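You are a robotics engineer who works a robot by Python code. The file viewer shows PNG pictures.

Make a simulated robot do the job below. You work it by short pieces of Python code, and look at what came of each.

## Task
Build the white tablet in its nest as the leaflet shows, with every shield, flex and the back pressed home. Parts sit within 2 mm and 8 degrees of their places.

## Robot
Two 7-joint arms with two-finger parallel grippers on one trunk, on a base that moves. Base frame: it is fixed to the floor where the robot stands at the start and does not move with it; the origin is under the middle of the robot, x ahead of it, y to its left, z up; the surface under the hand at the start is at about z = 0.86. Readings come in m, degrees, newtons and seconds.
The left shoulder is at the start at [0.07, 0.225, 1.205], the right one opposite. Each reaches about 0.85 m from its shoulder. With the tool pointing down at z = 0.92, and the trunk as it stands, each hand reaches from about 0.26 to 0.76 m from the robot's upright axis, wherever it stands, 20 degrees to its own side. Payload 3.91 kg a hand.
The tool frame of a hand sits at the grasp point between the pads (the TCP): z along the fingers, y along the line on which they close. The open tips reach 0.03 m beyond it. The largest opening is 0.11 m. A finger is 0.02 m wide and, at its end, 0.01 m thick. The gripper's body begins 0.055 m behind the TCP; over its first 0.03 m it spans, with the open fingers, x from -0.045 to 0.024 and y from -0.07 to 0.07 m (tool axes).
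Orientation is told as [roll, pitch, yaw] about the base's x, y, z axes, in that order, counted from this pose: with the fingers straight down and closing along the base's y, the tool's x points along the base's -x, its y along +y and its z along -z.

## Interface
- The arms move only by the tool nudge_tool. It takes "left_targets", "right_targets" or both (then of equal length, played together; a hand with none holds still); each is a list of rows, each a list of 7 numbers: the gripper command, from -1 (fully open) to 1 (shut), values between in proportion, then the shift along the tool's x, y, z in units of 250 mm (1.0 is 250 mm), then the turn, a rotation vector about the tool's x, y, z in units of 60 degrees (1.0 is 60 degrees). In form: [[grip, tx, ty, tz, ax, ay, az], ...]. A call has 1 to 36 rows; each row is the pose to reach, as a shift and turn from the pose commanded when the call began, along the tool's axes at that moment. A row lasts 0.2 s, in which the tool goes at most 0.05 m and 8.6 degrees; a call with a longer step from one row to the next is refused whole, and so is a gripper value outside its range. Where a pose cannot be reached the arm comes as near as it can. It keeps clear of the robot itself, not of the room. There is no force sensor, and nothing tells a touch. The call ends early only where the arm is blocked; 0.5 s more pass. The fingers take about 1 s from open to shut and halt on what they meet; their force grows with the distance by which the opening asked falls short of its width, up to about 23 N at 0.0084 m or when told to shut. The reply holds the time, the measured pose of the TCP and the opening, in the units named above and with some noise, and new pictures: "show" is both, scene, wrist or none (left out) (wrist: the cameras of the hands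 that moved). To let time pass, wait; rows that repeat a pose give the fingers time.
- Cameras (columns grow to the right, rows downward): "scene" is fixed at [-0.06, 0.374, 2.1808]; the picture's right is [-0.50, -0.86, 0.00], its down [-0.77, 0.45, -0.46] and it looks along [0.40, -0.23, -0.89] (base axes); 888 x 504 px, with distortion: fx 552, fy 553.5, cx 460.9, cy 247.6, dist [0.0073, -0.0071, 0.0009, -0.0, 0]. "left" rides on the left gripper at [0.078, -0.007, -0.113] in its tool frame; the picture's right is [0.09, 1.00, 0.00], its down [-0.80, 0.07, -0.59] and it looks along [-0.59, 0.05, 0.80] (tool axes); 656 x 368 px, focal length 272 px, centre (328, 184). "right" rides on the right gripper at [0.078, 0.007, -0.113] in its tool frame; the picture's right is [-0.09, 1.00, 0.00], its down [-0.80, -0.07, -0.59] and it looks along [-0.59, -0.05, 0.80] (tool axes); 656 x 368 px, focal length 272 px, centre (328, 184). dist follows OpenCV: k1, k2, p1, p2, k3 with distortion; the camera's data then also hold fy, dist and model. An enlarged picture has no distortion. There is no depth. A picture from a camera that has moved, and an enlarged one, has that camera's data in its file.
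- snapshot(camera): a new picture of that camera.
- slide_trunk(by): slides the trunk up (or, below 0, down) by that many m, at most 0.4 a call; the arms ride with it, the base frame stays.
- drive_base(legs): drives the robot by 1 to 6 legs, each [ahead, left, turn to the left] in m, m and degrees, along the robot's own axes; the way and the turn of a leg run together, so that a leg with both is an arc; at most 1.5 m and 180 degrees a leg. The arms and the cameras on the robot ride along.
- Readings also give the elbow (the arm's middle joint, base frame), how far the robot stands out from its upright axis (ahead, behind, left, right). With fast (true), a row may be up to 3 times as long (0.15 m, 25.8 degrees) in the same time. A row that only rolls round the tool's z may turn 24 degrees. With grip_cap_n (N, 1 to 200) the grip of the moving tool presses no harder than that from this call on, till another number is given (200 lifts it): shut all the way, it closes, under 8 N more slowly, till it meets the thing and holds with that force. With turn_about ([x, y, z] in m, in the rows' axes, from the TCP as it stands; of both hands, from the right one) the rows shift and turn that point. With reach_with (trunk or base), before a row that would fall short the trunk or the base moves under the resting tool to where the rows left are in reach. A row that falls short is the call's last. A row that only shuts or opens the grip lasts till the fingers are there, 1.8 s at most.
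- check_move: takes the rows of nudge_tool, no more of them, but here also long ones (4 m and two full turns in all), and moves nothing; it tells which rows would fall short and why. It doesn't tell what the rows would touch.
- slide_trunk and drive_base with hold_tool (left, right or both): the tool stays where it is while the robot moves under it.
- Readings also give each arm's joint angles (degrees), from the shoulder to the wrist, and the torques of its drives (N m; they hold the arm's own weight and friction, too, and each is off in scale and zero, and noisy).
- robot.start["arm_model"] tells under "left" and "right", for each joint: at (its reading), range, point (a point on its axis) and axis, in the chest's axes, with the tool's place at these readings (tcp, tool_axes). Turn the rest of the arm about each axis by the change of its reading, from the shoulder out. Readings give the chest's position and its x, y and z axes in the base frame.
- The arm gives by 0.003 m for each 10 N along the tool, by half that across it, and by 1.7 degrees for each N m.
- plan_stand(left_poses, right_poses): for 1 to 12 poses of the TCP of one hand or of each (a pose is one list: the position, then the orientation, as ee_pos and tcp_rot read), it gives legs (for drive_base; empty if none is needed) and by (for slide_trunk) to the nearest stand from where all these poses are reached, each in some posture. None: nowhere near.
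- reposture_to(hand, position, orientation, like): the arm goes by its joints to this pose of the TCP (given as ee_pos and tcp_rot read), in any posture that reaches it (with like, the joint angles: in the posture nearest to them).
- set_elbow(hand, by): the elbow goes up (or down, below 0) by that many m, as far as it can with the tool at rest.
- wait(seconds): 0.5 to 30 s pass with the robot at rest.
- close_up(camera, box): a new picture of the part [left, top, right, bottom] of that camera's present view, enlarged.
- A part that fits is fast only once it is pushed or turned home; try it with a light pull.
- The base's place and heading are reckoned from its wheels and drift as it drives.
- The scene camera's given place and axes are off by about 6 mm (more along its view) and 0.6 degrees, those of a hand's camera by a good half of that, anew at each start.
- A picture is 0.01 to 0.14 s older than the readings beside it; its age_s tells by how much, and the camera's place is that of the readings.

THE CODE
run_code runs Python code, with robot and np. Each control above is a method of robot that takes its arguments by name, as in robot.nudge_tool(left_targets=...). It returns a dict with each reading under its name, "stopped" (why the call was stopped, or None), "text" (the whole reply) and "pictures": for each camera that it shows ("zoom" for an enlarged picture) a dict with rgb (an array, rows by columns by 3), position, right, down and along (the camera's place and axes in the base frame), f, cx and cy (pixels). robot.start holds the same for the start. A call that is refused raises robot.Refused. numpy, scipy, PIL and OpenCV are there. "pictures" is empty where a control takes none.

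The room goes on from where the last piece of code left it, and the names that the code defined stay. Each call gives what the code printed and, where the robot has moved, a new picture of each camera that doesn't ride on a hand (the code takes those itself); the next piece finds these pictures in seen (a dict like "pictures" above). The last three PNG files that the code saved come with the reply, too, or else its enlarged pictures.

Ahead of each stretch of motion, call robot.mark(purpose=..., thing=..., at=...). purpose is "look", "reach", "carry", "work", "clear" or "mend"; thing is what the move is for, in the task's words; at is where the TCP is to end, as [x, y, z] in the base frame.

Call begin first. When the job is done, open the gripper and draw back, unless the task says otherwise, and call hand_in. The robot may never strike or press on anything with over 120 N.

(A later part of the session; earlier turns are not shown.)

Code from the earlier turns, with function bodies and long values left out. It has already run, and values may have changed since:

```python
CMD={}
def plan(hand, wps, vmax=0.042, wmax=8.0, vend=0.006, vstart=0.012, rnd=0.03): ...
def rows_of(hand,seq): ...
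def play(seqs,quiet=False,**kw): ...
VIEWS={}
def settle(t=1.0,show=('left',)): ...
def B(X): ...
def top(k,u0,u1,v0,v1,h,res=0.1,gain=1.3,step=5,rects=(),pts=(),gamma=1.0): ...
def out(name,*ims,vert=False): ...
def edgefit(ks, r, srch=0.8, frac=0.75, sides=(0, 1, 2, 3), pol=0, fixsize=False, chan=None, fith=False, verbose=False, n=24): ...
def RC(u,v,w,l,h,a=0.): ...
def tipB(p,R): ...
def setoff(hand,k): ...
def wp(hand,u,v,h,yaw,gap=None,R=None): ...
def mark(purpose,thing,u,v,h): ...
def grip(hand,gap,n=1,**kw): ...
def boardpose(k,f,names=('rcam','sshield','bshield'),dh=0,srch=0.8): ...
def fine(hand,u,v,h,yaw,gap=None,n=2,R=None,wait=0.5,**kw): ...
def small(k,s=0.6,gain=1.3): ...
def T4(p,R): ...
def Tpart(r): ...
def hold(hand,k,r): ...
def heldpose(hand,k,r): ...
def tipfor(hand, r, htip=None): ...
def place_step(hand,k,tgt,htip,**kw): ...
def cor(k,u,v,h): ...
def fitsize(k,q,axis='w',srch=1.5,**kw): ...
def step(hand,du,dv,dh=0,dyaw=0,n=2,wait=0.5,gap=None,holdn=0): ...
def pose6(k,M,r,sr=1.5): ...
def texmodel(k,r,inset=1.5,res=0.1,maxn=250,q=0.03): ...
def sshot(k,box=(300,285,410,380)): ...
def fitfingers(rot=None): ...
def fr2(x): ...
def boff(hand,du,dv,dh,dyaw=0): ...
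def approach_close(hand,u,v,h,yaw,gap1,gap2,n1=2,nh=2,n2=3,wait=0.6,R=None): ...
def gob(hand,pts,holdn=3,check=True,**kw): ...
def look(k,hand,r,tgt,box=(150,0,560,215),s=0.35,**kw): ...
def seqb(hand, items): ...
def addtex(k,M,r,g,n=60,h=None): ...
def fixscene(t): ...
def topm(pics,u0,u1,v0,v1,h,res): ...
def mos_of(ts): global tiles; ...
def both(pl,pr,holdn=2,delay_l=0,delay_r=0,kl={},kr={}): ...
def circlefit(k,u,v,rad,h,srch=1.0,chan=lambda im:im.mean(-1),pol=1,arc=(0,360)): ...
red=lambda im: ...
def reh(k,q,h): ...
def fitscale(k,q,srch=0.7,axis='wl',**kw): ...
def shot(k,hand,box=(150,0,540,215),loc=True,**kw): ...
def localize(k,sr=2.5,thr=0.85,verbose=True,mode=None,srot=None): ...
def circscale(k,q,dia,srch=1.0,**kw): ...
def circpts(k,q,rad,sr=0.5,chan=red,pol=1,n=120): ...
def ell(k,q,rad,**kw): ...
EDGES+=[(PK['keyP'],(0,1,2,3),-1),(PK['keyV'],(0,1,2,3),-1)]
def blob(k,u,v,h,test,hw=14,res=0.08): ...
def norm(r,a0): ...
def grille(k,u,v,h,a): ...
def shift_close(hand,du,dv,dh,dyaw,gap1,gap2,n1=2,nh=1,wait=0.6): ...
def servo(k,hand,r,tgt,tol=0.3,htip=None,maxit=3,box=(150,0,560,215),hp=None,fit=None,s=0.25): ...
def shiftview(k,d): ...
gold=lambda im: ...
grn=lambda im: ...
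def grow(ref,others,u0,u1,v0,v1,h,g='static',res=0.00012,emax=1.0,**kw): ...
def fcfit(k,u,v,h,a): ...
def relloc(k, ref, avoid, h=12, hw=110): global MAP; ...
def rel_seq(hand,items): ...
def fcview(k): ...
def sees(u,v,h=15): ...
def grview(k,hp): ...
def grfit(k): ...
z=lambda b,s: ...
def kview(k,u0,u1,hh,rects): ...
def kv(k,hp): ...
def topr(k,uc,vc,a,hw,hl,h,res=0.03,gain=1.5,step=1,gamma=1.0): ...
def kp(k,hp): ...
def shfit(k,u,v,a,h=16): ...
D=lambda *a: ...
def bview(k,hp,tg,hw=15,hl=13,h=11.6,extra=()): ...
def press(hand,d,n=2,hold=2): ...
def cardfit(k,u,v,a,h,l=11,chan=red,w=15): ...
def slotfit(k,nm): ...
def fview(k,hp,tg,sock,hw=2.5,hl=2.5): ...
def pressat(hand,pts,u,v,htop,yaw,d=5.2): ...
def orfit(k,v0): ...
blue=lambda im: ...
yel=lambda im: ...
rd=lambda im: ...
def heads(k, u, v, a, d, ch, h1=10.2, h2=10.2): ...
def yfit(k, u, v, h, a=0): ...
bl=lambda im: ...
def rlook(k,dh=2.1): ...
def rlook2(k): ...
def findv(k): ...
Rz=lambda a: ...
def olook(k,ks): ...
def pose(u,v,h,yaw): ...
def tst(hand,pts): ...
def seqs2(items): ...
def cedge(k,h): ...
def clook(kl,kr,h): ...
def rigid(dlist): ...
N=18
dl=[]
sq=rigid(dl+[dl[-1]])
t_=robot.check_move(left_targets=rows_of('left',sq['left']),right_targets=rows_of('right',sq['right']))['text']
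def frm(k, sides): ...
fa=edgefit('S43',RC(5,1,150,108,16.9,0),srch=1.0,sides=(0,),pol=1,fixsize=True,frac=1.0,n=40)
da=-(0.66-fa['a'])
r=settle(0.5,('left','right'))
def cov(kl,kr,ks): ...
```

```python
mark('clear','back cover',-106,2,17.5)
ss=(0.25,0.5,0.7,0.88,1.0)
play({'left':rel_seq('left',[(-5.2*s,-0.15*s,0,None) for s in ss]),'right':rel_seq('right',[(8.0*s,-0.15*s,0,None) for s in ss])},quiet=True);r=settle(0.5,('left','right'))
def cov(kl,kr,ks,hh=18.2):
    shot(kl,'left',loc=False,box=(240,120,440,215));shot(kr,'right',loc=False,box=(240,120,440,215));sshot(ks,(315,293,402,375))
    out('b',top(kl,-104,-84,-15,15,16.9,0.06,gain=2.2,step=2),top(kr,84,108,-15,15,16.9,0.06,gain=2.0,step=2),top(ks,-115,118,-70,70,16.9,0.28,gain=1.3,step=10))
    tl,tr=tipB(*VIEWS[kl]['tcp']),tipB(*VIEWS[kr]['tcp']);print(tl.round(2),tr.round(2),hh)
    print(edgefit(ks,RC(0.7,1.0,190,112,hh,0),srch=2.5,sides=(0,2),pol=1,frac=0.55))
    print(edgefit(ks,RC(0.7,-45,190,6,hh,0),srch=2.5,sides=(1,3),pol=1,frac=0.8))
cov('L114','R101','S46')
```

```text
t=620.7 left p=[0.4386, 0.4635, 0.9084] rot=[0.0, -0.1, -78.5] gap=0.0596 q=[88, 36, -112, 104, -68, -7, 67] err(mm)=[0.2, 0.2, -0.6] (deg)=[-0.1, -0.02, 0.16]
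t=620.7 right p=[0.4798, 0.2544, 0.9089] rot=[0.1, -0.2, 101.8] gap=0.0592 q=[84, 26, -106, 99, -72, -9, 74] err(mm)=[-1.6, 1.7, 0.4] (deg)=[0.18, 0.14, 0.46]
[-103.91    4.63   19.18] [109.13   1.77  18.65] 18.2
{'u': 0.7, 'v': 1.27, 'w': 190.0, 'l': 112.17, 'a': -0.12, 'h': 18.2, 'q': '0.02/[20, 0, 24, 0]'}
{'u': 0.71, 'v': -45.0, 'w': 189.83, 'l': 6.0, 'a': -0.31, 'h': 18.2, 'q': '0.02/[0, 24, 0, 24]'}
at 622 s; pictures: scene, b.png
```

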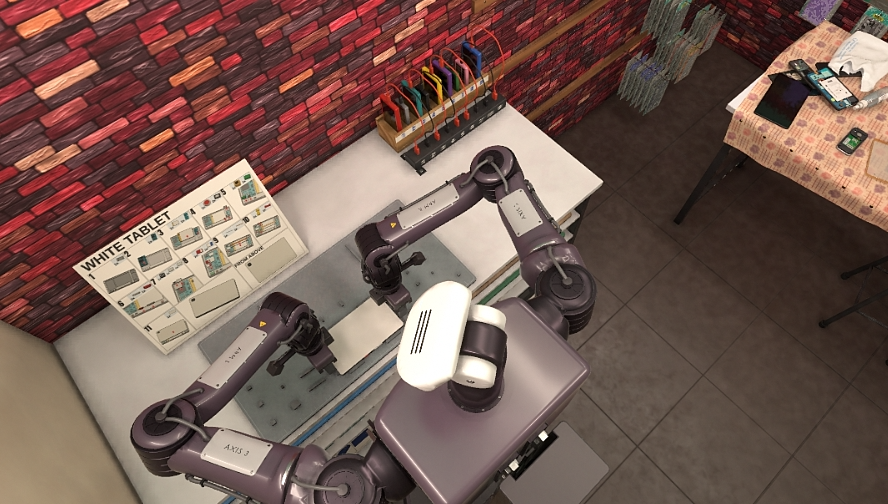

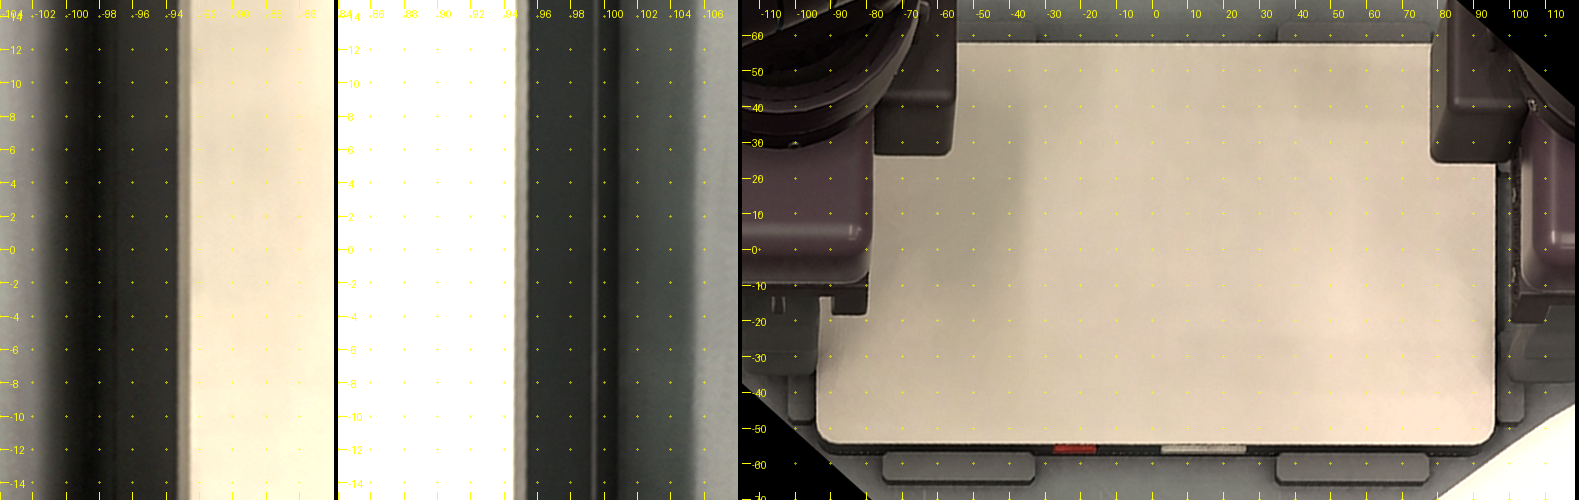

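```python
mark('work','back cover',-60,1.3,18)
boff('left',0,1.0,0);boff('right',-1.0,0,0)
def cmdtip(h,off): return tipB(CMD[h]['p'],CMD[h]['R'])+off
tl=cmdtip('left',np.array([0,1.0,0]));tr=cmdtip('right',np.array([-1.0,0,0]));print(tl,tr)
sl=plan('left',[wp('left',*p) for p in [(tl[0]-1,tl[1],30,269.6),(-60,1.3,30,269.8),(-60,1.3,20,269.8)]],vend=0.002,vstart=0.004,rnd=0.008)
sr=plan('right',[wp('right',*p) for p in [(tr[0]+1,tr[1],30,89.6),(68,1.3,30,89.8),(68,1.3,20,89.8)]],vend=0.002,vstart=0.004,rnd=0.008)
n=max(len(sl),len(sr));sl+=[sl[-1]]*(n-len(sl));sr+=[sr[-1]]*(n-len(sr))
for s in (sl,sr):
    p,R,g=s[-1];s+=[(p+[0,0,-8.2*f/1000],R,g) for f in (0.25,0.5,0.75,1,1,1,1)]
t_=robot.check_move(left_targets=rows_of('left',sl),right_targets=rows_of('right',sr))['text'];print(len(sl),t_)
assert 'every row' in t_
r=play({'left':sl,'right':sr});print(r['left_joint torques'],r['right_joint torques'])
shot('L115','left',loc=False);shot('R102','right',loc=False,box=(130,0,520,215));sshot('S47',(315,293,402,375))
out('a',small('L115',0.35,1.3),small('R102',0.35,1.0))
out('b',top('S47',-115,118,-70,70,16.9,0.2,gain=1.3,step=10))
for ks in ('S46','S47'):
    print(ks,edgefit(ks,RC(0.7,1.2,190,112,18.1,0),srch=2.0,sides=(0,),pol=1,frac=0.85,fixsize=True),edgefit(ks,RC(0.7,-47,190,4,18.1,0),srch=2.0,sides=(1,3),pol=1,frac=0.8))
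    print('   red key',edgefit(ks,RC(-21.5,-55,12,3,14.5,0),srch=1.0,sides=(0,1,3),chan=rd,pol=1,frac=0.5))
```

```text
[-103.70523925    5.07195822   19.        ] [110.20523925   2.32804178  18.5       ]
14 every row is in reach
t=625.2 left p=[0.4421, 0.4204, 0.9096] rot=[-0.1, 0.0, -78.0] gap=0.0595 q=[86, 28, -110, 101, -69, -7, 72] err(mm)=[-1.7, 0.6, 7.8] (deg)=[-0.02, 0.1, 0.2]
t=625.2 right p=[0.4707, 0.2973, 0.9083] rot=[0.0, -0.2, 101.8] gap=0.0590 q=[83, 18, -106, 94, -72, -8, 76] err(mm)=[-0.9, 3.5, 6.5] (deg)=[0.2, 0.04, 0.0]
[16.01, -0.47, 3.63, -1.86, 0.7, -0.44, 0.01] [13.18, -0.23, 4.27, -0.84, -0.05, -0.41, 0.03]
S46 {'u': 0.7, 'v': 1.22, 'w': 190.0, 'l': 112.0, 'a': -0.12, 'h': 18.1, 'q': '0.03/[22, 0, 0, 0]'} {'u': 0.71, 'v': -47.0, 'w': 189.83, 'l': 4.0, 'a': 0.51, 'h': 18.1, 'q': '0.03/[0, 24, 0, 20]'}
   red key {'u': -21.56, 'v': -54.37, 'w': 11.99, 'l': 2.92, 'a': 2.0, 'h': 14.5, 'q': '0.07/[15, 17, 0, 16]'}
S47 {'u': 0.7, 'v': 1.46, 'w': 190.0, 'l': 112.0, 'a': -0.14, 'h': 18.1, 'q': '0.04/[21, 0, 0, 0]'} {'u': 0.81, 'v': -47.0, 'w': 189.76, 'l': 4.0, 'a': -0.88, 'h': 18.1, 'q': '0.02/[0, 24, 0, 24]'}
   red key {'u': -21.39, 'v': -54.08, 'w': 11.93, 'l': 2.89, 'a': -0.67, 'h': 14.5, 'q': '0.08/[17, 21, 0, 13]'}
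at 627 s; pictures: scene, a.png, b.png
```

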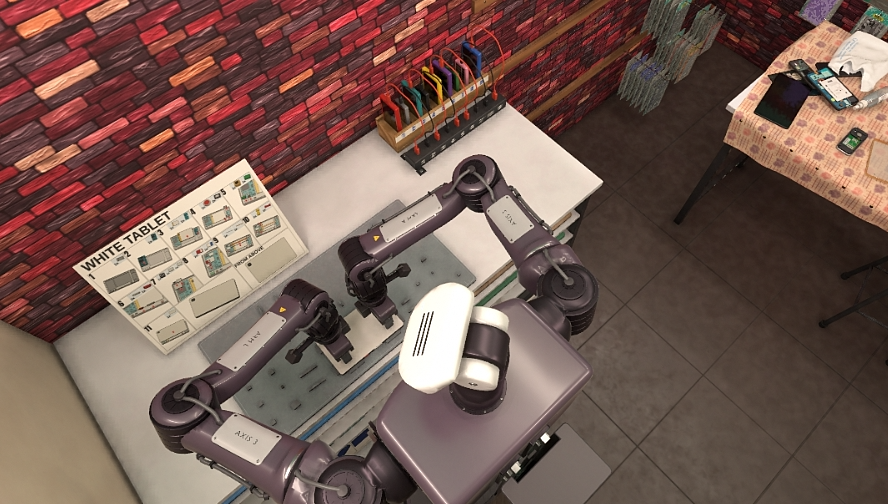

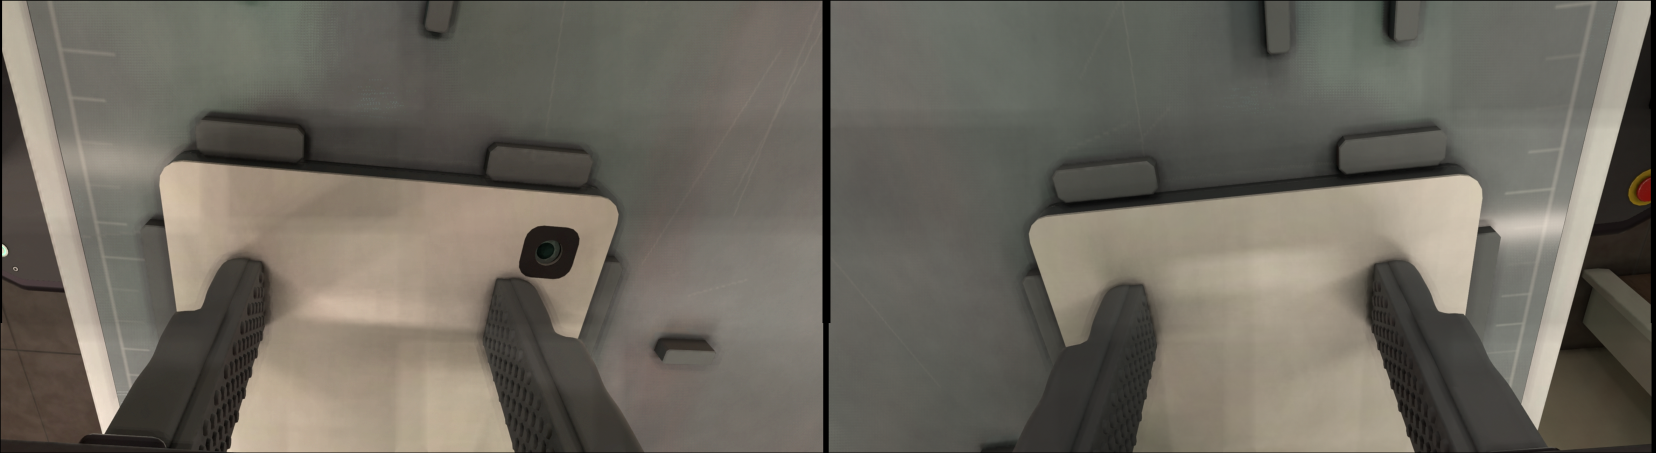

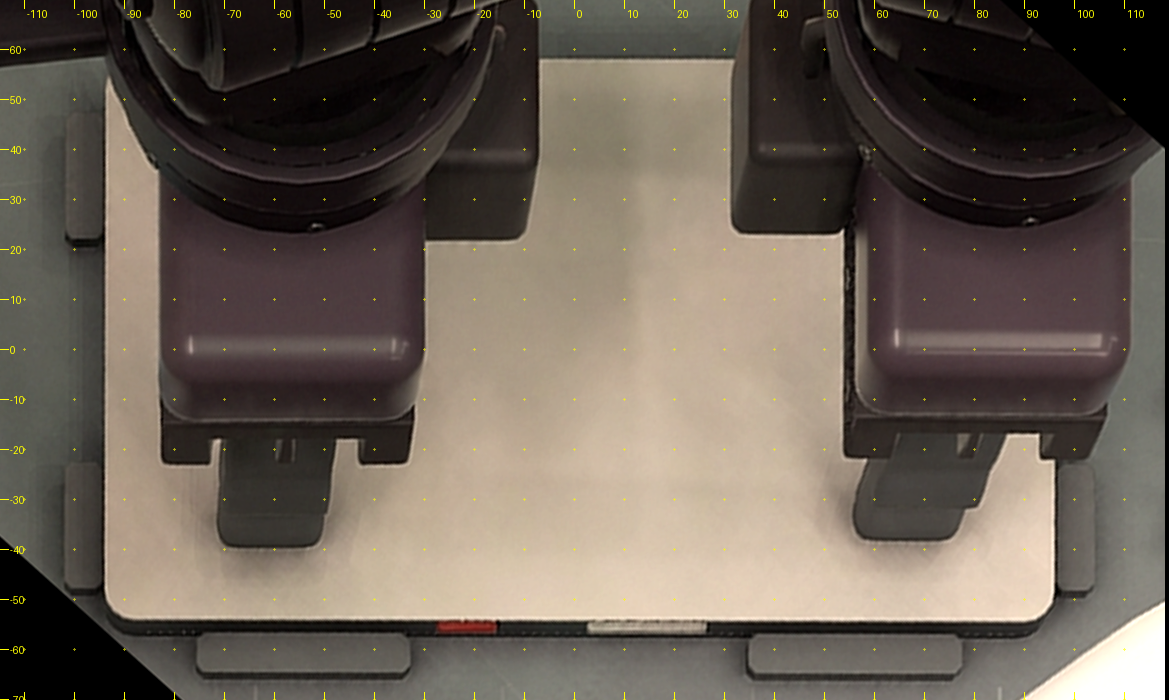

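```python
mark('work','back cover',-60,-2.5,18.2)
sl=rel_seq('left',[(0,0,2.8,None),(0,0,5.3,None),(0,0,5.3,None),(0,-1.2,5.3,None),(0,-2.4,5.3,None),(0,-3.6,5.3,None)])
sr=rel_seq('right',[(0,0,4,None),(0,0,9,None),(1,0,15,None),(2,0,20,None),(2,0,20,None),(2,0,20,None)])
play({'left':sl,'right':sr},quiet=True);r=settle(0.5,('left','right'));print(r['left_joint torques'])
shot('L116','left',loc=False);sshot('S48',(315,293,402,375))
for ks in ('S47','S48'):
    print(ks,edgefit(ks,RC(0.7,0.6,190,112,18.1,0),srch=2.5,sides=(0,),pol=1,frac=0.85,fixsize=True),edgefit(ks,RC(0.7,-47,190,4,18.1,0),srch=2.0,sides=(1,3),pol=1,frac=0.8))
    print('   red key',edgefit(ks,RC(-21.5,-54.8,12,3,14.5,0),srch=1.4,sides=(0,1,3),chan=rd,pol=1,frac=0.5))
out('a',top('S47',-105,-5,-66,-25,16.9,0.09,gain=1.5,step=5),top('S48',-105,-5,-66,-25,16.9,0.09,gain=1.5,step=5),vert=True)
out('b',top('L115',-104,-66,25,65,16.9,0.07,gain=1.8,step=5),top('L116',-104,-66,25,65,16.9,0.07,gain=1.8,step=5))
```

```text
t=628.8 left p=[0.4433, 0.419, 0.9087] rot=[0.0, -0.1, -77.9] gap=0.0597 q=[86, 28, -110, 102, -69, -8, 72] err(mm)=[3.0, -0.0, 1.6] (deg)=[-0.1, -0.02, 0.3]
t=628.8 right p=[0.4722, 0.293, 0.9215] rot=[0.1, -0.2, 101.8] gap=0.0594 q=[85, 18, -106, 96, -73, -7, 78] err(mm)=[0.2, 1.2, -0.3] (deg)=[0.18, 0.14, 0.0]
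[18.54, 0.04, 5.69, 1.73, -0.07, 0.61, 0.07]
S47 {'u': 0.7, 'v': 1.46, 'w': 190.0, 'l': 112.0, 'a': -0.14, 'h': 18.1, 'q': '0.04/[21, 0, 0, 0]'} {'u': 0.81, 'v': -47.0, 'w': 189.76, 'l': 4.0, 'a': -0.88, 'h': 18.1, 'q': '0.02/[0, 24, 0, 24]'}
   red key {'u': -21.42, 'v': -54.03, 'w': 11.99, 'l': 2.91, 'a': -1.48, 'h': 14.5, 'q': '0.07/[15, 21, 0, 12]'}
S48 {'u': 0.7, 'v': 1.22, 'w': 190.0, 'l': 112.0, 'a': -0.04, 'h': 18.1, 'q': '0.02/[21, 0, 0, 0]'} {'u': 0.95, 'v': -47.0, 'w': 189.83, 'l': 4.0, 'a': 0.77, 'h': 18.1, 'q': '0.04/[0, 24, 0, 23]'}
   red key {'u': -21.24, 'v': -54.29, 'w': 12.0, 'l': 2.93, 'a': -0.39, 'h': 14.5, 'q': '0.08/[14, 20, 0, 10]'}
at 632 s; pictures: scene, a.png, b.png
```

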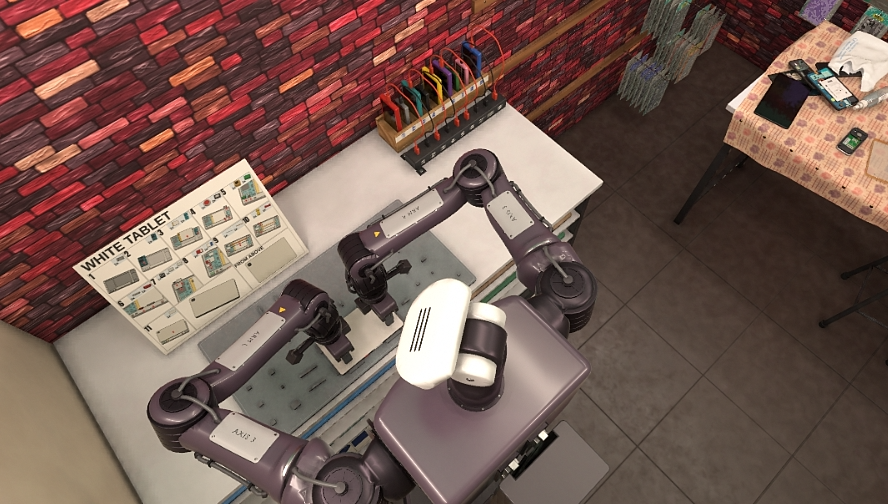

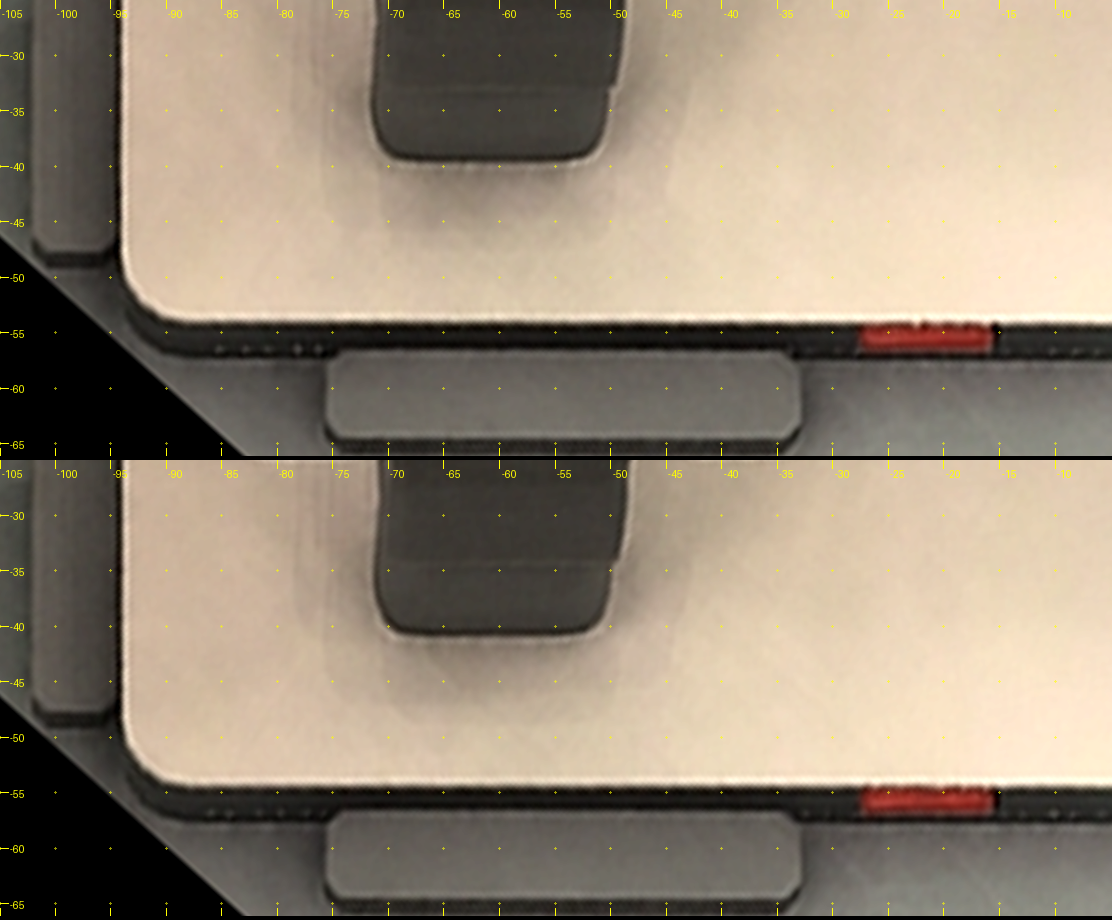

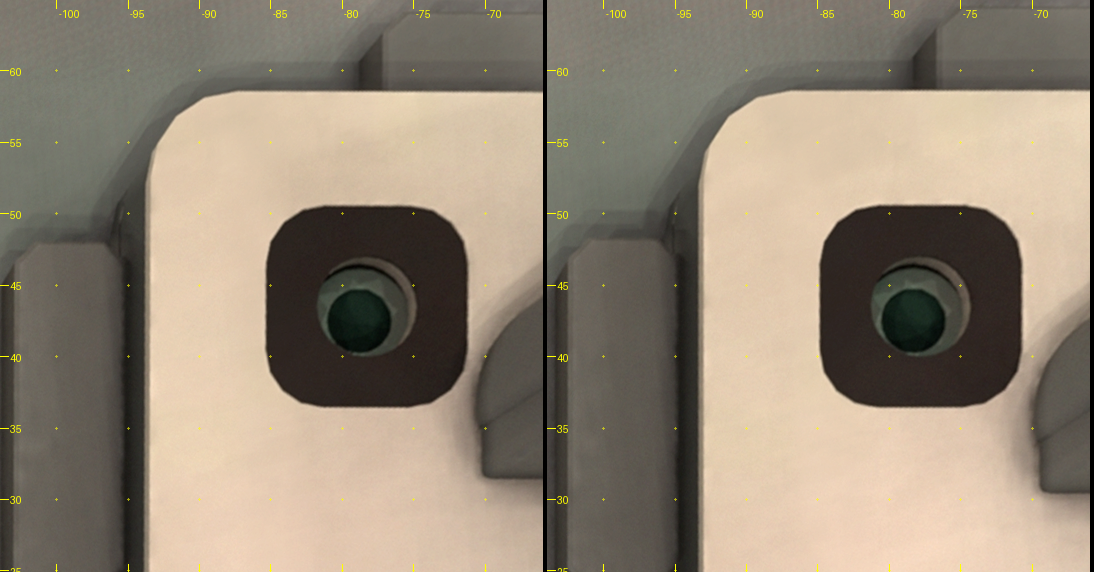

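```python
mark('clear','white tablet',-180,30,130)
boff('left',0,0,0);boff('right',0,0,0)
tl=tipB(CMD['left']['p'],CMD['left']['R']);tr=tipB(CMD['right']['p'],CMD['right']['R'])
r=both([(tl[0],tl[1]+2,50,269.8,62),(-180,30,130,270,110)],[(tr[0]+3,tr[1],58,89.8,62),(200,30,130,90,110)],kl=dict(vstart=0.004,rnd=0.015),kr=dict(vstart=0.004,rnd=0.015))
settle(0.5,())
sshot('S49',(315,293,402,375));sshot('S50',(180,190,500,460))
print(edgefit('S49',RC(0.9,1.2,190,112,18.1,0),srch=2.0,pol=1,frac=0.8))
print('   red key',edgefit('S49',RC(-21.5,-54.8,12,3,14.5,0),srch=1.4,sides=(0,1,3),chan=rd,pol=1,frac=0.5))
out('a',top('S49',-112,114,-70,70,16.9,0.17,gain=1.25,step=10))
out('b',top('S50',-330,330,-90,260,12,0.45,gain=1.25,step=50))
```

```text
t=634.1 left p=[0.4482, 0.544, 1.0206] rot=[-0.1, -0.3, -78.0] gap=0.1099 q=[109, 47, -117, 109, -74, 8, 60] err(mm)=[0.3, 0.7, 0.6] (deg)=[-0.31, 0.04, -0.0]
t=634.1 right p=[0.5252, 0.1723, 1.0198] rot=[-0.1, 0.0, 102.0] gap=0.1079 q=[108, 39, -116, 109, -72, 8, 68] err(mm)=[-1.7, 0.7, -0.2] (deg)=[0.02, -0.1, 0.0]
{'u': 0.98, 'v': 1.35, 'w': 189.87, 'l': 112.19, 'a': -0.05, 'h': 18.1, 'q': '0.01/[22, 24, 24, 24]'}
   red key {'u': -21.25, 'v': -54.39, 'w': 12.07, 'l': 2.95, 'a': -0.42, 'h': 14.5, 'q': '0.07/[15, 23, 0, 13]'}
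at 635 s; pictures: scene, a.png, b.png
```

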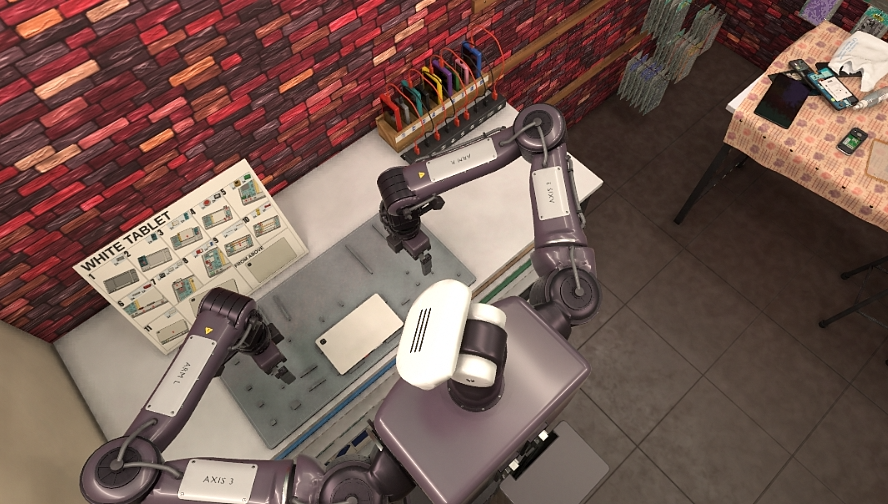

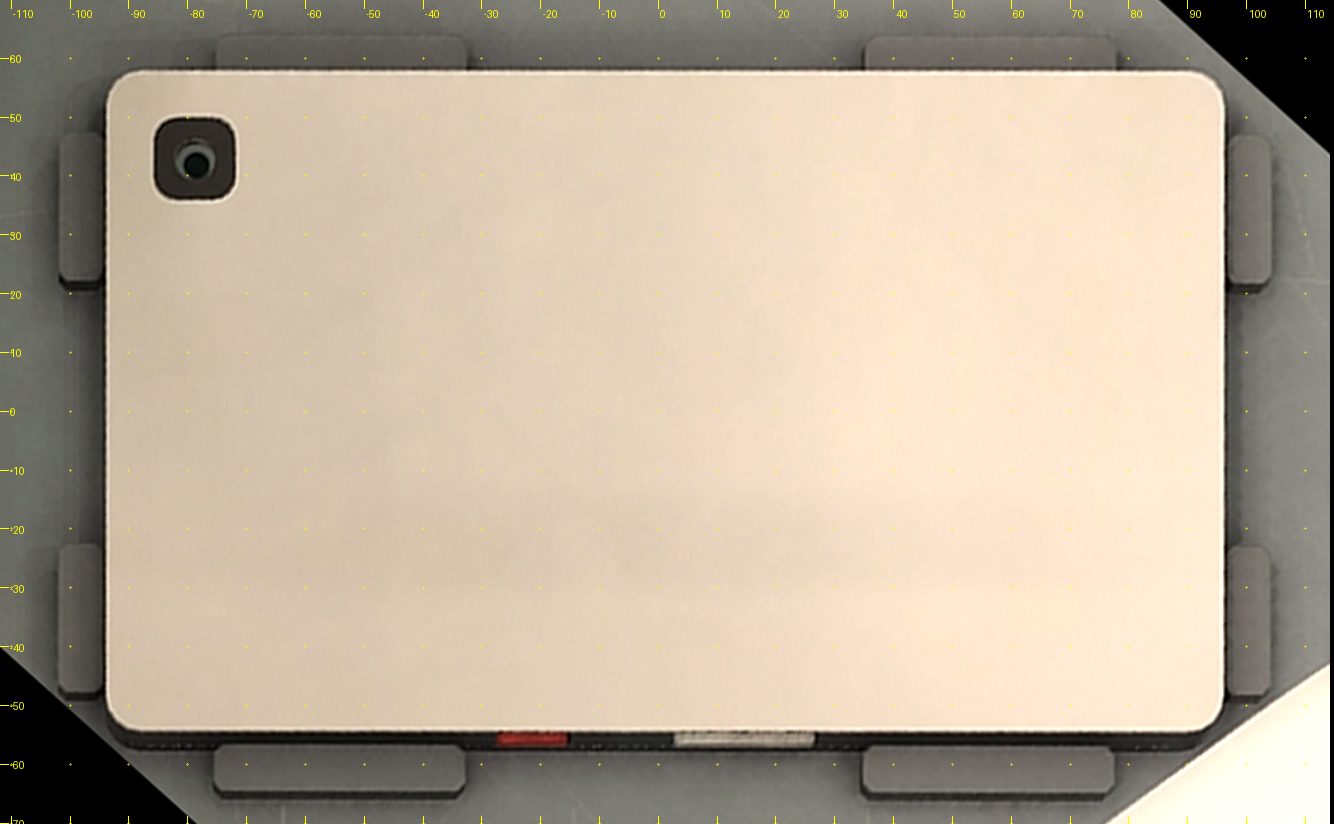

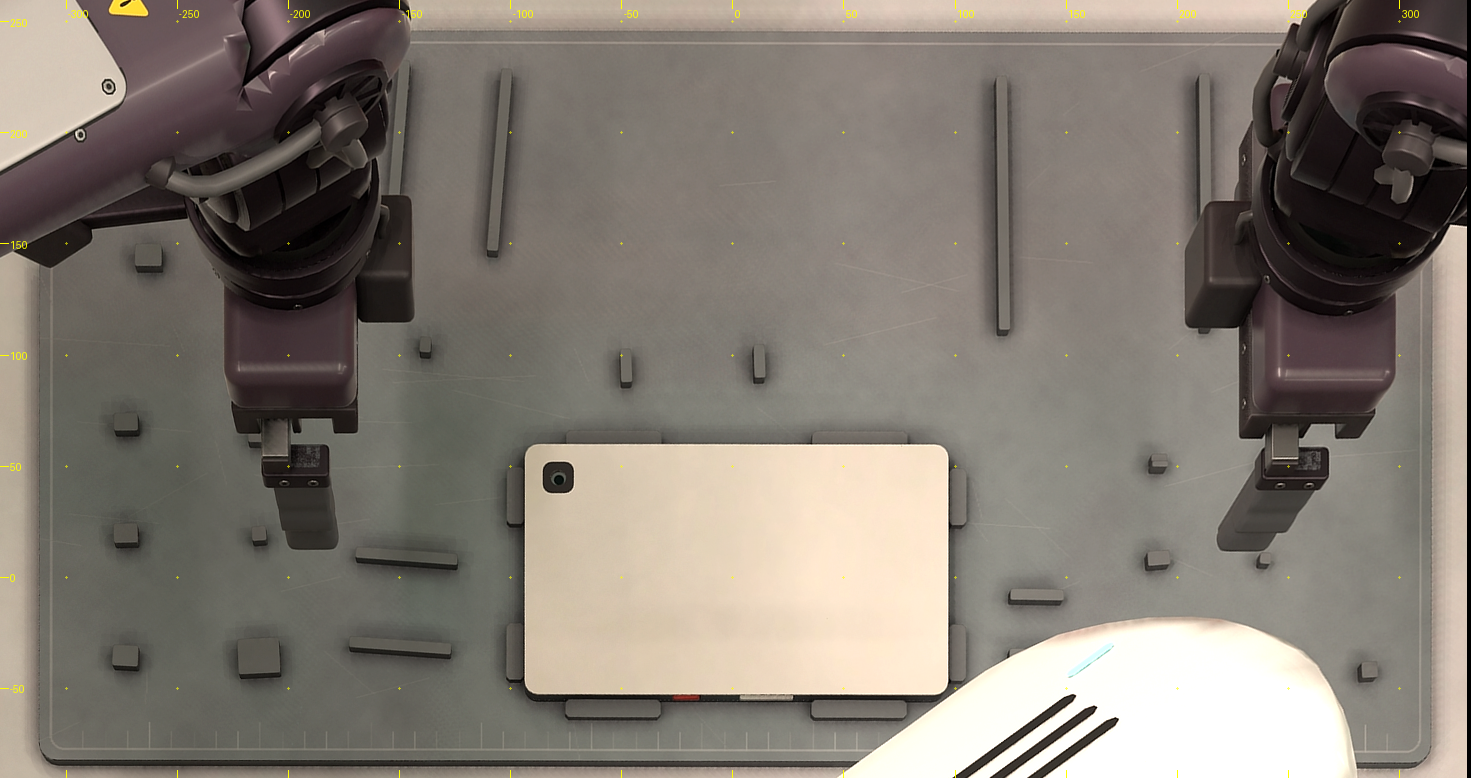

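Request:
hand_in()

```text
Handed in.
```

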